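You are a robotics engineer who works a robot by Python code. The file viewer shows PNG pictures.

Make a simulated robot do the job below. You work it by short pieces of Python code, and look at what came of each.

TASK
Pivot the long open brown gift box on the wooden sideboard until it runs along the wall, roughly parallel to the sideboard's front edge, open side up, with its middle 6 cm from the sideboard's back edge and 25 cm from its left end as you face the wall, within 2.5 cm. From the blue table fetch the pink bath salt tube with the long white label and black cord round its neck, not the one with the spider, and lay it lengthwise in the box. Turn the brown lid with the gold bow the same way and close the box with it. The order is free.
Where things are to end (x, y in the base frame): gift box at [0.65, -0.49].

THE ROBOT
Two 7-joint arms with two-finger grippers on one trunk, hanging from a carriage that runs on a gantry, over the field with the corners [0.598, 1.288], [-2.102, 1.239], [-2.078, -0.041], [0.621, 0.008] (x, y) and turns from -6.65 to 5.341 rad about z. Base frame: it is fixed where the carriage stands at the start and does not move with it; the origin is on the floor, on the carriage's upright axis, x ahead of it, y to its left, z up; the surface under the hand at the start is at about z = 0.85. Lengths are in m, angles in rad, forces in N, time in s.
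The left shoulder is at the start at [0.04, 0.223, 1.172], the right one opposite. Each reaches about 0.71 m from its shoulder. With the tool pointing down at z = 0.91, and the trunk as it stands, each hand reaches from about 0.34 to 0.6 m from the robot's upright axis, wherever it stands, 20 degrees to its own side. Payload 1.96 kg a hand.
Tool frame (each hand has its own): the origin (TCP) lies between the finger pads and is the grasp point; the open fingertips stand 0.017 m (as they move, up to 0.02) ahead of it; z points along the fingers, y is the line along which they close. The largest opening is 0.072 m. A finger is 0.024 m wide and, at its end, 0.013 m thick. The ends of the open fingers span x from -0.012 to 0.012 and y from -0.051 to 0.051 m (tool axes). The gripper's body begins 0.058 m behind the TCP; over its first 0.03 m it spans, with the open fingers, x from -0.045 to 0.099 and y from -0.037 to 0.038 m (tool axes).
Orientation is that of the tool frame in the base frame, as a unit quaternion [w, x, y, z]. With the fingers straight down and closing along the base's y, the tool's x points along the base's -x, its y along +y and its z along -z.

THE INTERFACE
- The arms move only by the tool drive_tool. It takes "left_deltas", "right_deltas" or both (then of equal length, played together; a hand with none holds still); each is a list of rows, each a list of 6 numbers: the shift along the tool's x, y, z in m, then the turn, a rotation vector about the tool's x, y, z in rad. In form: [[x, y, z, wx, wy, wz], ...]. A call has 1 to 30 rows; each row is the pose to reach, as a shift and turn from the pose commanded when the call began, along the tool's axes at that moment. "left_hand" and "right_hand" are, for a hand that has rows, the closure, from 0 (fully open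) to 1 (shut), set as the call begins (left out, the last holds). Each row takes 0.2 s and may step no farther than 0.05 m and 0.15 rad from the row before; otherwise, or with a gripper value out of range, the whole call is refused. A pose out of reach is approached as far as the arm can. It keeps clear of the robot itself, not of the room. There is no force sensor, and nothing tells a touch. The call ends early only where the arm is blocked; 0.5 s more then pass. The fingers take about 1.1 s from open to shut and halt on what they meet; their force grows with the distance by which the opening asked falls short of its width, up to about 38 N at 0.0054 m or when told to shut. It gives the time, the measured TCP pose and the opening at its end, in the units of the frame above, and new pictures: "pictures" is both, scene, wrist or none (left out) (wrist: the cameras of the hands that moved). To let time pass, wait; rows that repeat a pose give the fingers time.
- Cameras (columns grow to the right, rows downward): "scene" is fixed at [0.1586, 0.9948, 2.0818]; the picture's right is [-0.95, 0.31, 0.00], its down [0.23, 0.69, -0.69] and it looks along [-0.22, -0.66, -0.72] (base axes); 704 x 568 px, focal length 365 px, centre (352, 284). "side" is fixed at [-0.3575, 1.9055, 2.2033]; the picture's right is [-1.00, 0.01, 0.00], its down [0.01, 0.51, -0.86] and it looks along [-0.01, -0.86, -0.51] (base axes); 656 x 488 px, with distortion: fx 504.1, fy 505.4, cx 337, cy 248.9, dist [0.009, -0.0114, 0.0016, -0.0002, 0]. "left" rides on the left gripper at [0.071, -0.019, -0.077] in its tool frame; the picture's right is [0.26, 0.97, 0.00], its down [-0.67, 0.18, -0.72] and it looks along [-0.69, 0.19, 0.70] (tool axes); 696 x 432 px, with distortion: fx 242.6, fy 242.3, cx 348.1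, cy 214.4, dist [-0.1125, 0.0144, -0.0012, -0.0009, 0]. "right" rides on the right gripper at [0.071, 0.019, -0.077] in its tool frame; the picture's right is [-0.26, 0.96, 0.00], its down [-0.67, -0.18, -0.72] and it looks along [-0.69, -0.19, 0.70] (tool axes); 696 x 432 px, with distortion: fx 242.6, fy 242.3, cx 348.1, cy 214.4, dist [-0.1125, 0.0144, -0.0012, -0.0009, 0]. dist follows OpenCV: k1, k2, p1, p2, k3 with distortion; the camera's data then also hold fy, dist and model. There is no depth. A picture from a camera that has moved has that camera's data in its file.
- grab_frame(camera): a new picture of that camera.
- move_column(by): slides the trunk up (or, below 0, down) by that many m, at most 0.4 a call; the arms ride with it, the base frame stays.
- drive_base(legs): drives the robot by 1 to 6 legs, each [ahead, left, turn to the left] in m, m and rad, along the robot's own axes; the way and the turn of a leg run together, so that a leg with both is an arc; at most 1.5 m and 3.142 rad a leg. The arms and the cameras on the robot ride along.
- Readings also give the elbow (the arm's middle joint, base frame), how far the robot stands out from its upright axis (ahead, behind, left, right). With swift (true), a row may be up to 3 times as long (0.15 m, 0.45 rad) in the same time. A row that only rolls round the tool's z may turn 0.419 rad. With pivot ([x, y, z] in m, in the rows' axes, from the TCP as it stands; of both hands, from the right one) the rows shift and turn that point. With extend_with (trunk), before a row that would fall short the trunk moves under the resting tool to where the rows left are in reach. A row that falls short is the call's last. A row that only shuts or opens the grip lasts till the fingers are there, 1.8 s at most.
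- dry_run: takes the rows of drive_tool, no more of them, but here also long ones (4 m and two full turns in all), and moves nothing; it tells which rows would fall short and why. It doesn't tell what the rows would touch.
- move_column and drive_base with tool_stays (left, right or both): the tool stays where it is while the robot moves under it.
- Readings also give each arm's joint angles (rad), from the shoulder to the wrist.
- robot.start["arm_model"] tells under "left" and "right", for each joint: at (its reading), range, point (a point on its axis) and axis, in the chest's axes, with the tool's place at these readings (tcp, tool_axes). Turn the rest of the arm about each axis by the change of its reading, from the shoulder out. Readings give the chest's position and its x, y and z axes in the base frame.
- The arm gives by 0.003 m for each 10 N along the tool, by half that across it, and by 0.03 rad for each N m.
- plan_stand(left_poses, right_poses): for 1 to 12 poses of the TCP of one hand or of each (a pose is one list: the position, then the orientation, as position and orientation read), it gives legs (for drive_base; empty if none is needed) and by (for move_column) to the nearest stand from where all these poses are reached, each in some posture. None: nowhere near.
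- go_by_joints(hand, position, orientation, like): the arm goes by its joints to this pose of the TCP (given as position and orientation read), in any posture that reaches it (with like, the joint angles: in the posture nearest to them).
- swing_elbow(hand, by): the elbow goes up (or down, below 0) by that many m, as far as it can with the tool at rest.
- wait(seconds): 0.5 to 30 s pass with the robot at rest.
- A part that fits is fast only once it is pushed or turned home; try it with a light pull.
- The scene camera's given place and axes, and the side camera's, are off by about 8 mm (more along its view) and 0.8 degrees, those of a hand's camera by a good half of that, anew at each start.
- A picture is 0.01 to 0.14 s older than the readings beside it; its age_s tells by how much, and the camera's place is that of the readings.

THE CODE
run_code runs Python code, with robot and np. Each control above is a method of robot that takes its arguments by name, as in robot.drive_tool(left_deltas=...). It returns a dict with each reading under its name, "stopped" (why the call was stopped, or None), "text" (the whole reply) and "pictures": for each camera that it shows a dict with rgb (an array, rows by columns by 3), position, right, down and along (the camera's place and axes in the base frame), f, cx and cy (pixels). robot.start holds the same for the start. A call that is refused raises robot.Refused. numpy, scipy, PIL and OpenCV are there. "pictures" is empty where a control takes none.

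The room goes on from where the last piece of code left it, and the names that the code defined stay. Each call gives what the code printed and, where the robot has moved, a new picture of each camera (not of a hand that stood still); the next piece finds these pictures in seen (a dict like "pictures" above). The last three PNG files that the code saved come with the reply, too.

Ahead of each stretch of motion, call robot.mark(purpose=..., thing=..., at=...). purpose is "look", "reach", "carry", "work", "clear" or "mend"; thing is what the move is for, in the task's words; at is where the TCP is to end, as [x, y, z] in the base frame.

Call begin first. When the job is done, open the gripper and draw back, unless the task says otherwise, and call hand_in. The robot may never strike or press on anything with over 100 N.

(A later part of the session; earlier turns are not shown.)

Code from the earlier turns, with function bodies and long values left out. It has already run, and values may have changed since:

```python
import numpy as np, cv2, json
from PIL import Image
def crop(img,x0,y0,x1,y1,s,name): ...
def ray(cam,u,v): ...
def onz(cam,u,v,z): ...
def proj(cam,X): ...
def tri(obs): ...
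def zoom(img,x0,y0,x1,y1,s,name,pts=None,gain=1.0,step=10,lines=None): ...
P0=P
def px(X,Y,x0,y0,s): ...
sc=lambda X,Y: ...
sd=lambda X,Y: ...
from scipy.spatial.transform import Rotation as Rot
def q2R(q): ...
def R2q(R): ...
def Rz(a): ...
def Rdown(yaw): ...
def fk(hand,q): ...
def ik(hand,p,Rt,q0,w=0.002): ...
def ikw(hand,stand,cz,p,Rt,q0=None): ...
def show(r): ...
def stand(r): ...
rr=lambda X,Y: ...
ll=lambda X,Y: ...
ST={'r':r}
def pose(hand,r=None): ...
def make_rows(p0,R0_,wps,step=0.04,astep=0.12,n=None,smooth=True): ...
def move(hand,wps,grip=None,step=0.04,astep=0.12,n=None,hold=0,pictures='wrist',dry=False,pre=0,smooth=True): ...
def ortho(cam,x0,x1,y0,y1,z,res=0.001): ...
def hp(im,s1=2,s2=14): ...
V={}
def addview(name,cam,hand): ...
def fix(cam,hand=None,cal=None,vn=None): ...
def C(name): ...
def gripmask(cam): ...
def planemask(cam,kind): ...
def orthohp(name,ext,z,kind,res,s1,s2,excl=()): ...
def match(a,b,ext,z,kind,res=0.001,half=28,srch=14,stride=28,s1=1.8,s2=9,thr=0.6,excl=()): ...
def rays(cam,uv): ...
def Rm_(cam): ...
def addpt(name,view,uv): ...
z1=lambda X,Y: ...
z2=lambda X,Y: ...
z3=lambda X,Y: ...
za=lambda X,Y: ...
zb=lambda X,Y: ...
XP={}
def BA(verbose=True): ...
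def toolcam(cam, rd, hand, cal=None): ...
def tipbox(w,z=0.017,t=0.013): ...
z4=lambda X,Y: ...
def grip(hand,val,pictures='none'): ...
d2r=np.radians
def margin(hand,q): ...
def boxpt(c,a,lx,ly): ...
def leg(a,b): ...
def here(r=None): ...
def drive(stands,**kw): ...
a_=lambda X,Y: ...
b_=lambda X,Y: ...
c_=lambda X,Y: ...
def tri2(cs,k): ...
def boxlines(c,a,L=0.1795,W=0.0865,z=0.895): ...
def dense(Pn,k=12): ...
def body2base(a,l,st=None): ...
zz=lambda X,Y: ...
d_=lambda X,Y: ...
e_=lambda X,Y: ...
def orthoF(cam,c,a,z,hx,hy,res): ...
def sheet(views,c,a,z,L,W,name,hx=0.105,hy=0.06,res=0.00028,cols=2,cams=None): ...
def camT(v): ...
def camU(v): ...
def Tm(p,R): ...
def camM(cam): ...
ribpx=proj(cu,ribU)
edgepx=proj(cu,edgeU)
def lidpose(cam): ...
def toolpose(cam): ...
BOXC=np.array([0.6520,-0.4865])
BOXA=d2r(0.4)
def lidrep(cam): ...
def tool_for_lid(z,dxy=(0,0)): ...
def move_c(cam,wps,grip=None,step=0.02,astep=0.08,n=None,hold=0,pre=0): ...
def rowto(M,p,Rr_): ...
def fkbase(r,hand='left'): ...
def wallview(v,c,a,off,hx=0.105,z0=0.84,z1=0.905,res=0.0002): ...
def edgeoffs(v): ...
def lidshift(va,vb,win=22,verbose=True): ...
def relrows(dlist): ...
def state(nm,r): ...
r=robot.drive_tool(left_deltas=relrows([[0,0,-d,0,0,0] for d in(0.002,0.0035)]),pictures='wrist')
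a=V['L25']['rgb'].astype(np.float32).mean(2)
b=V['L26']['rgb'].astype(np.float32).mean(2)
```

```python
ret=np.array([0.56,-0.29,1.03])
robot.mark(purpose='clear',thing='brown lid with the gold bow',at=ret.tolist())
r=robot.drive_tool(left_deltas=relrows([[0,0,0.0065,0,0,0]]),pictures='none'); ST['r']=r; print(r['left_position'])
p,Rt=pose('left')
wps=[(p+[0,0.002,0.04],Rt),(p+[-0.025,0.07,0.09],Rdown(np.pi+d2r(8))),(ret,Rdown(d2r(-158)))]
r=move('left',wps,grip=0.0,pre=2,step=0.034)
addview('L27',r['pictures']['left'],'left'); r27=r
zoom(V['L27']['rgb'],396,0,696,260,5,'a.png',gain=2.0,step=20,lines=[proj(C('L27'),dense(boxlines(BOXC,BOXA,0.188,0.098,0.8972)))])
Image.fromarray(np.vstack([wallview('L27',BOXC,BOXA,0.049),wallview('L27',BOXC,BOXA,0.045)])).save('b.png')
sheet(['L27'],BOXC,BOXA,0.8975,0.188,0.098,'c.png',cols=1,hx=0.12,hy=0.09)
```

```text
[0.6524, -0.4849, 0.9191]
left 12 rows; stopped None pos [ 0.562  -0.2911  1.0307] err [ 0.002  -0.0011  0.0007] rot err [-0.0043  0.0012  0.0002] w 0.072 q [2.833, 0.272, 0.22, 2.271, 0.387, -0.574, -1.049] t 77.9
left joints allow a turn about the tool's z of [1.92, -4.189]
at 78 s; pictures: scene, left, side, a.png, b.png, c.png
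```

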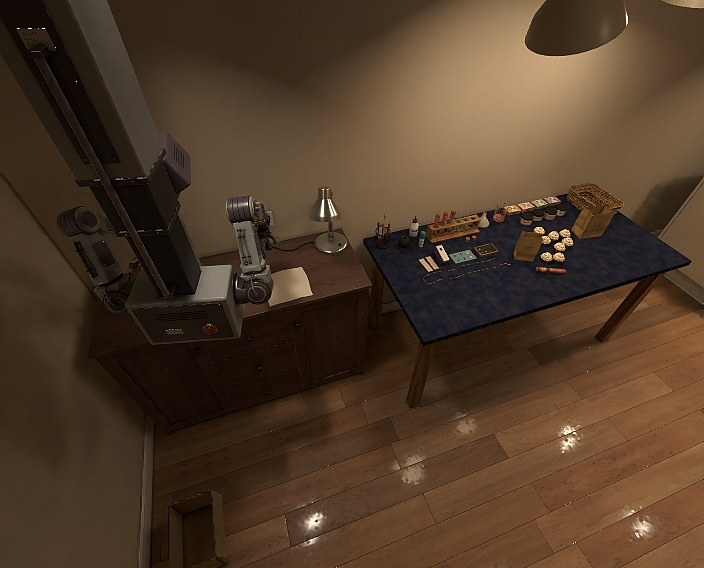

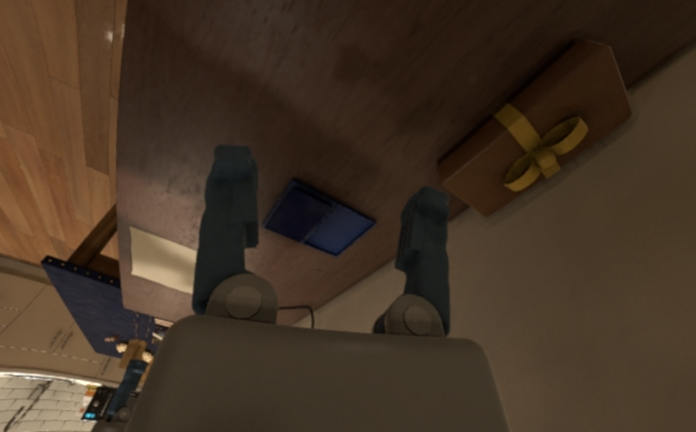

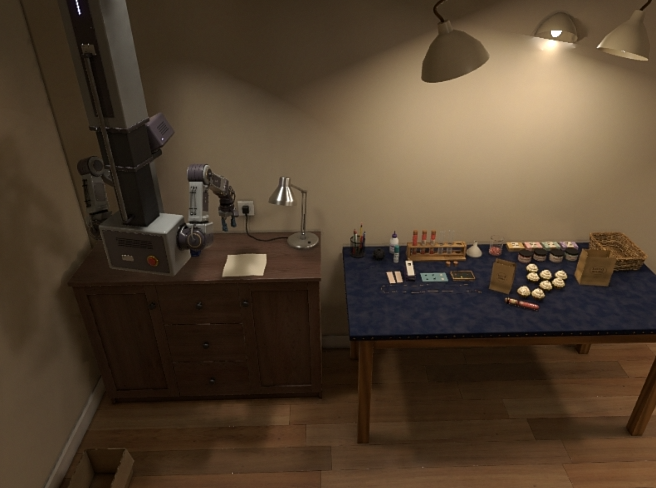

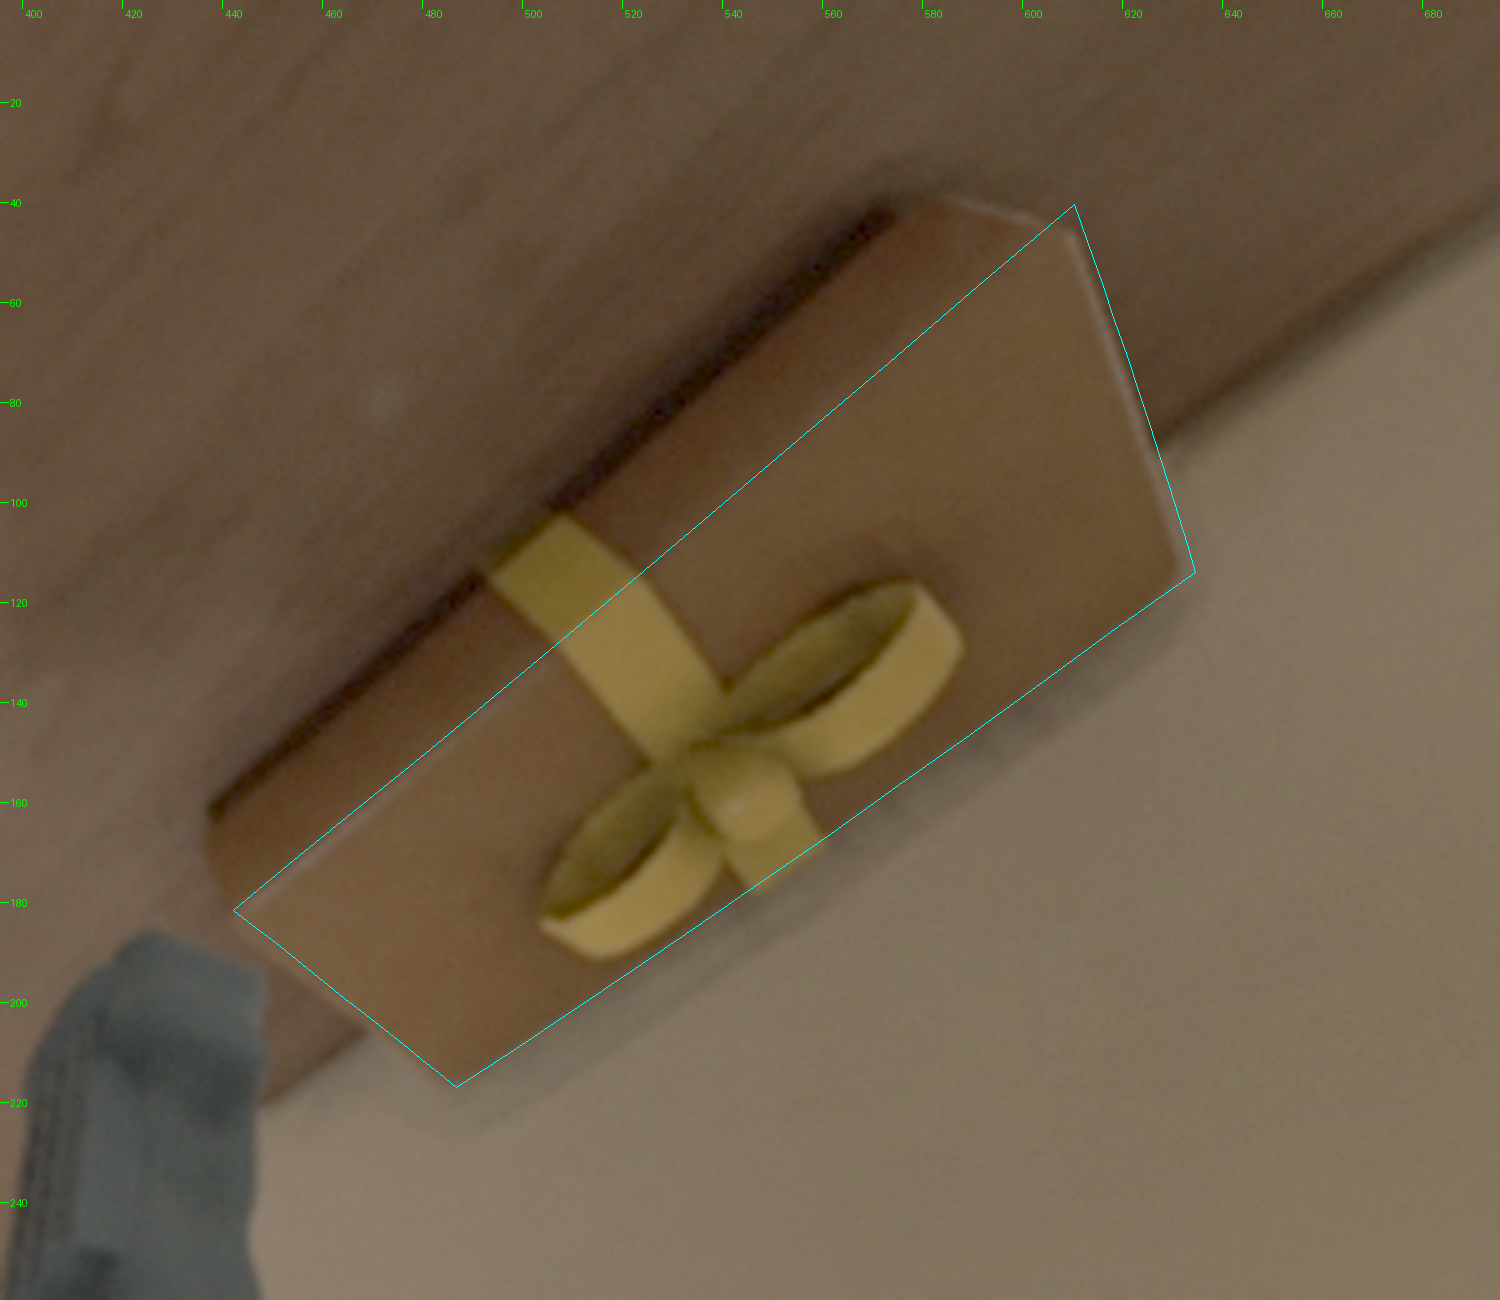

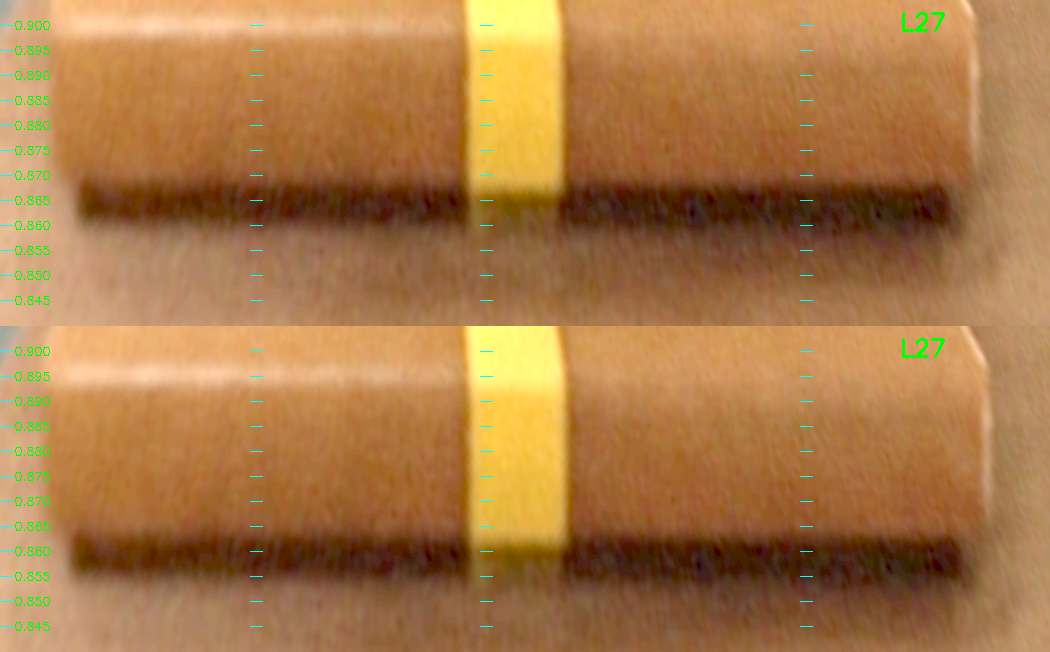

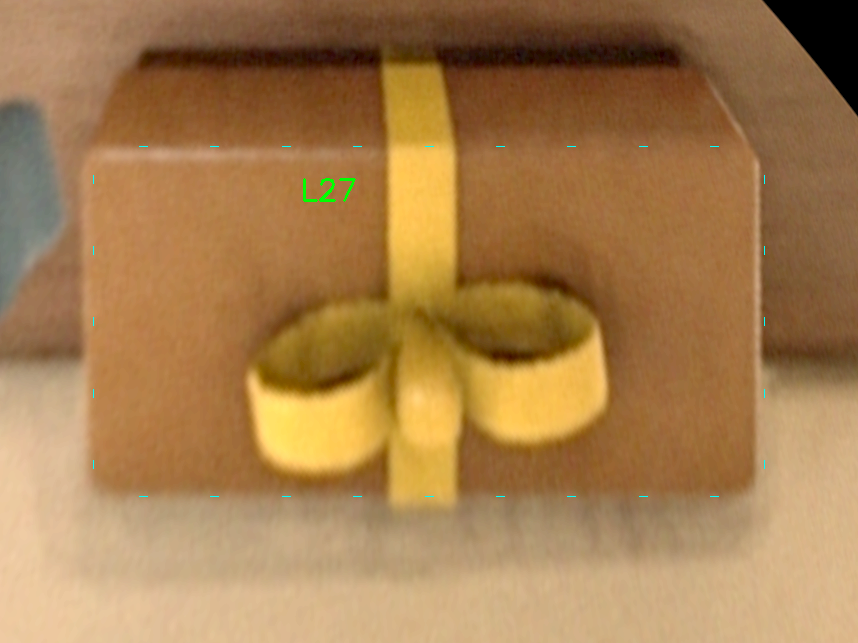

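```python
cb=BOXC+[-0.0015,0]
e=XP['sbFL'][:2]-XP['sbBL'][:2]; e/=np.linalg.norm(e); f=np.array([-e[1],e[0]])
print('middle',cb,'from back edge',(cb-XP['sbBL'][:2])@e,'from left end',(cb-XP['sbBL'][:2])@f,'edge dir',np.degrees(np.arctan2(e[1],e[0]))-90)
a=P0['side']['rgb'][220:325,335:656]; b=seen['side']['rgb'][220:325,335:656]
Image.fromarray(np.vstack([a,b])).resize((321*4,210*4),Image.BICUBIC).save('a.png')
zoom(V['L27']['rgb'],110,150,400,320,4,'b.png',gain=1.6,step=20,pts=proj(C('L27'),np.array([XP[k] for k in('bluecorner','bluecorner2','blue3','blue4')])))
```

```text
middle [ 0.6505 -0.4865] from back edge 0.06131571846734004 from left end 0.2479635807777377 edge dir 0.6600343576554195
at 78 s; pictures: a.png, b.png
```

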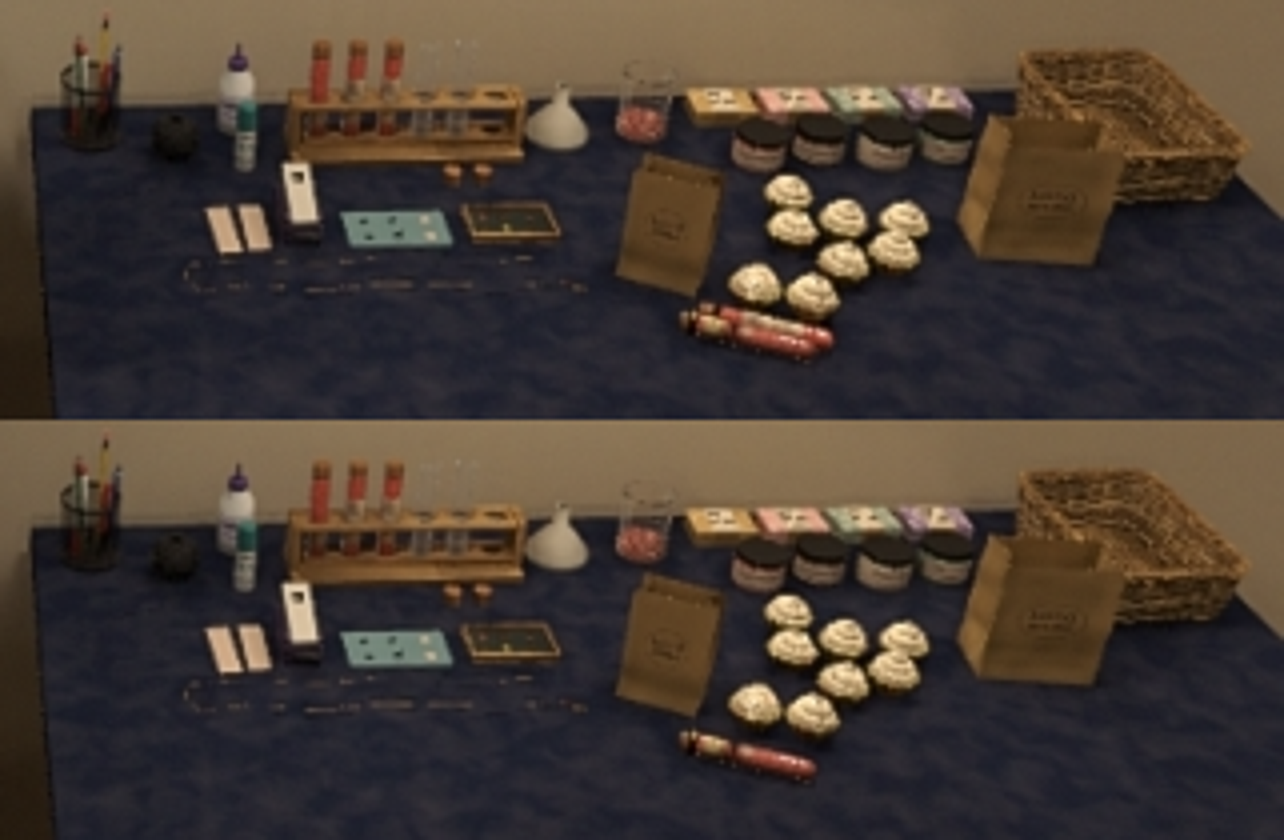

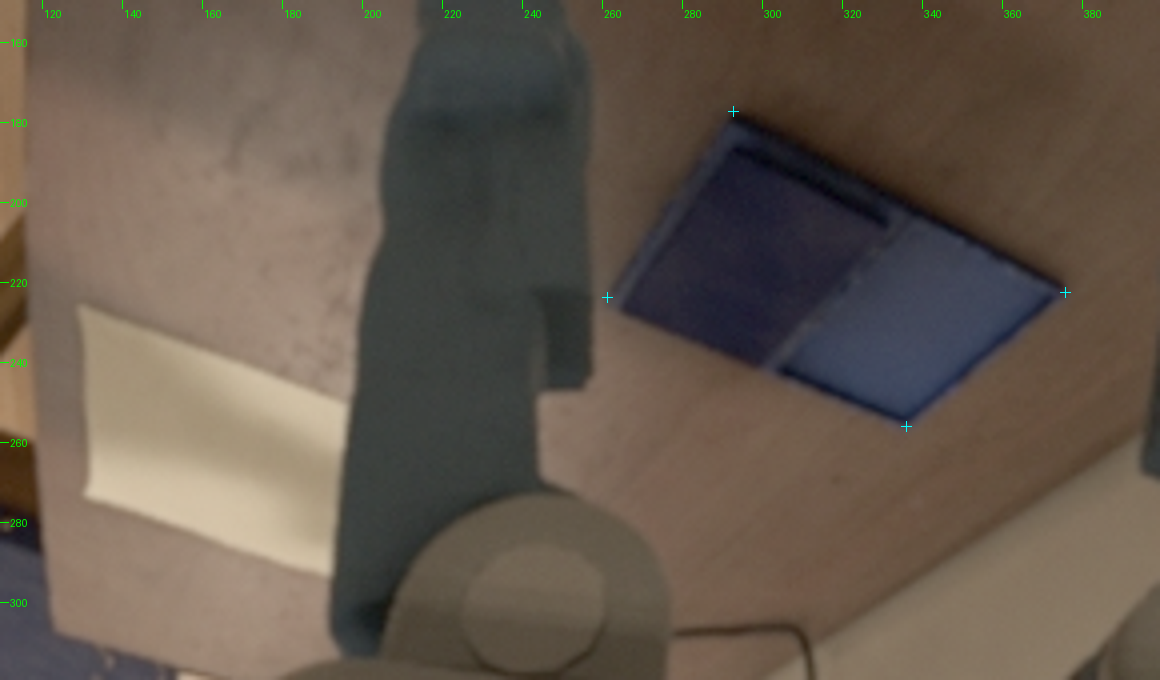

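Request:
hand_in()

```text
Handed in.
```

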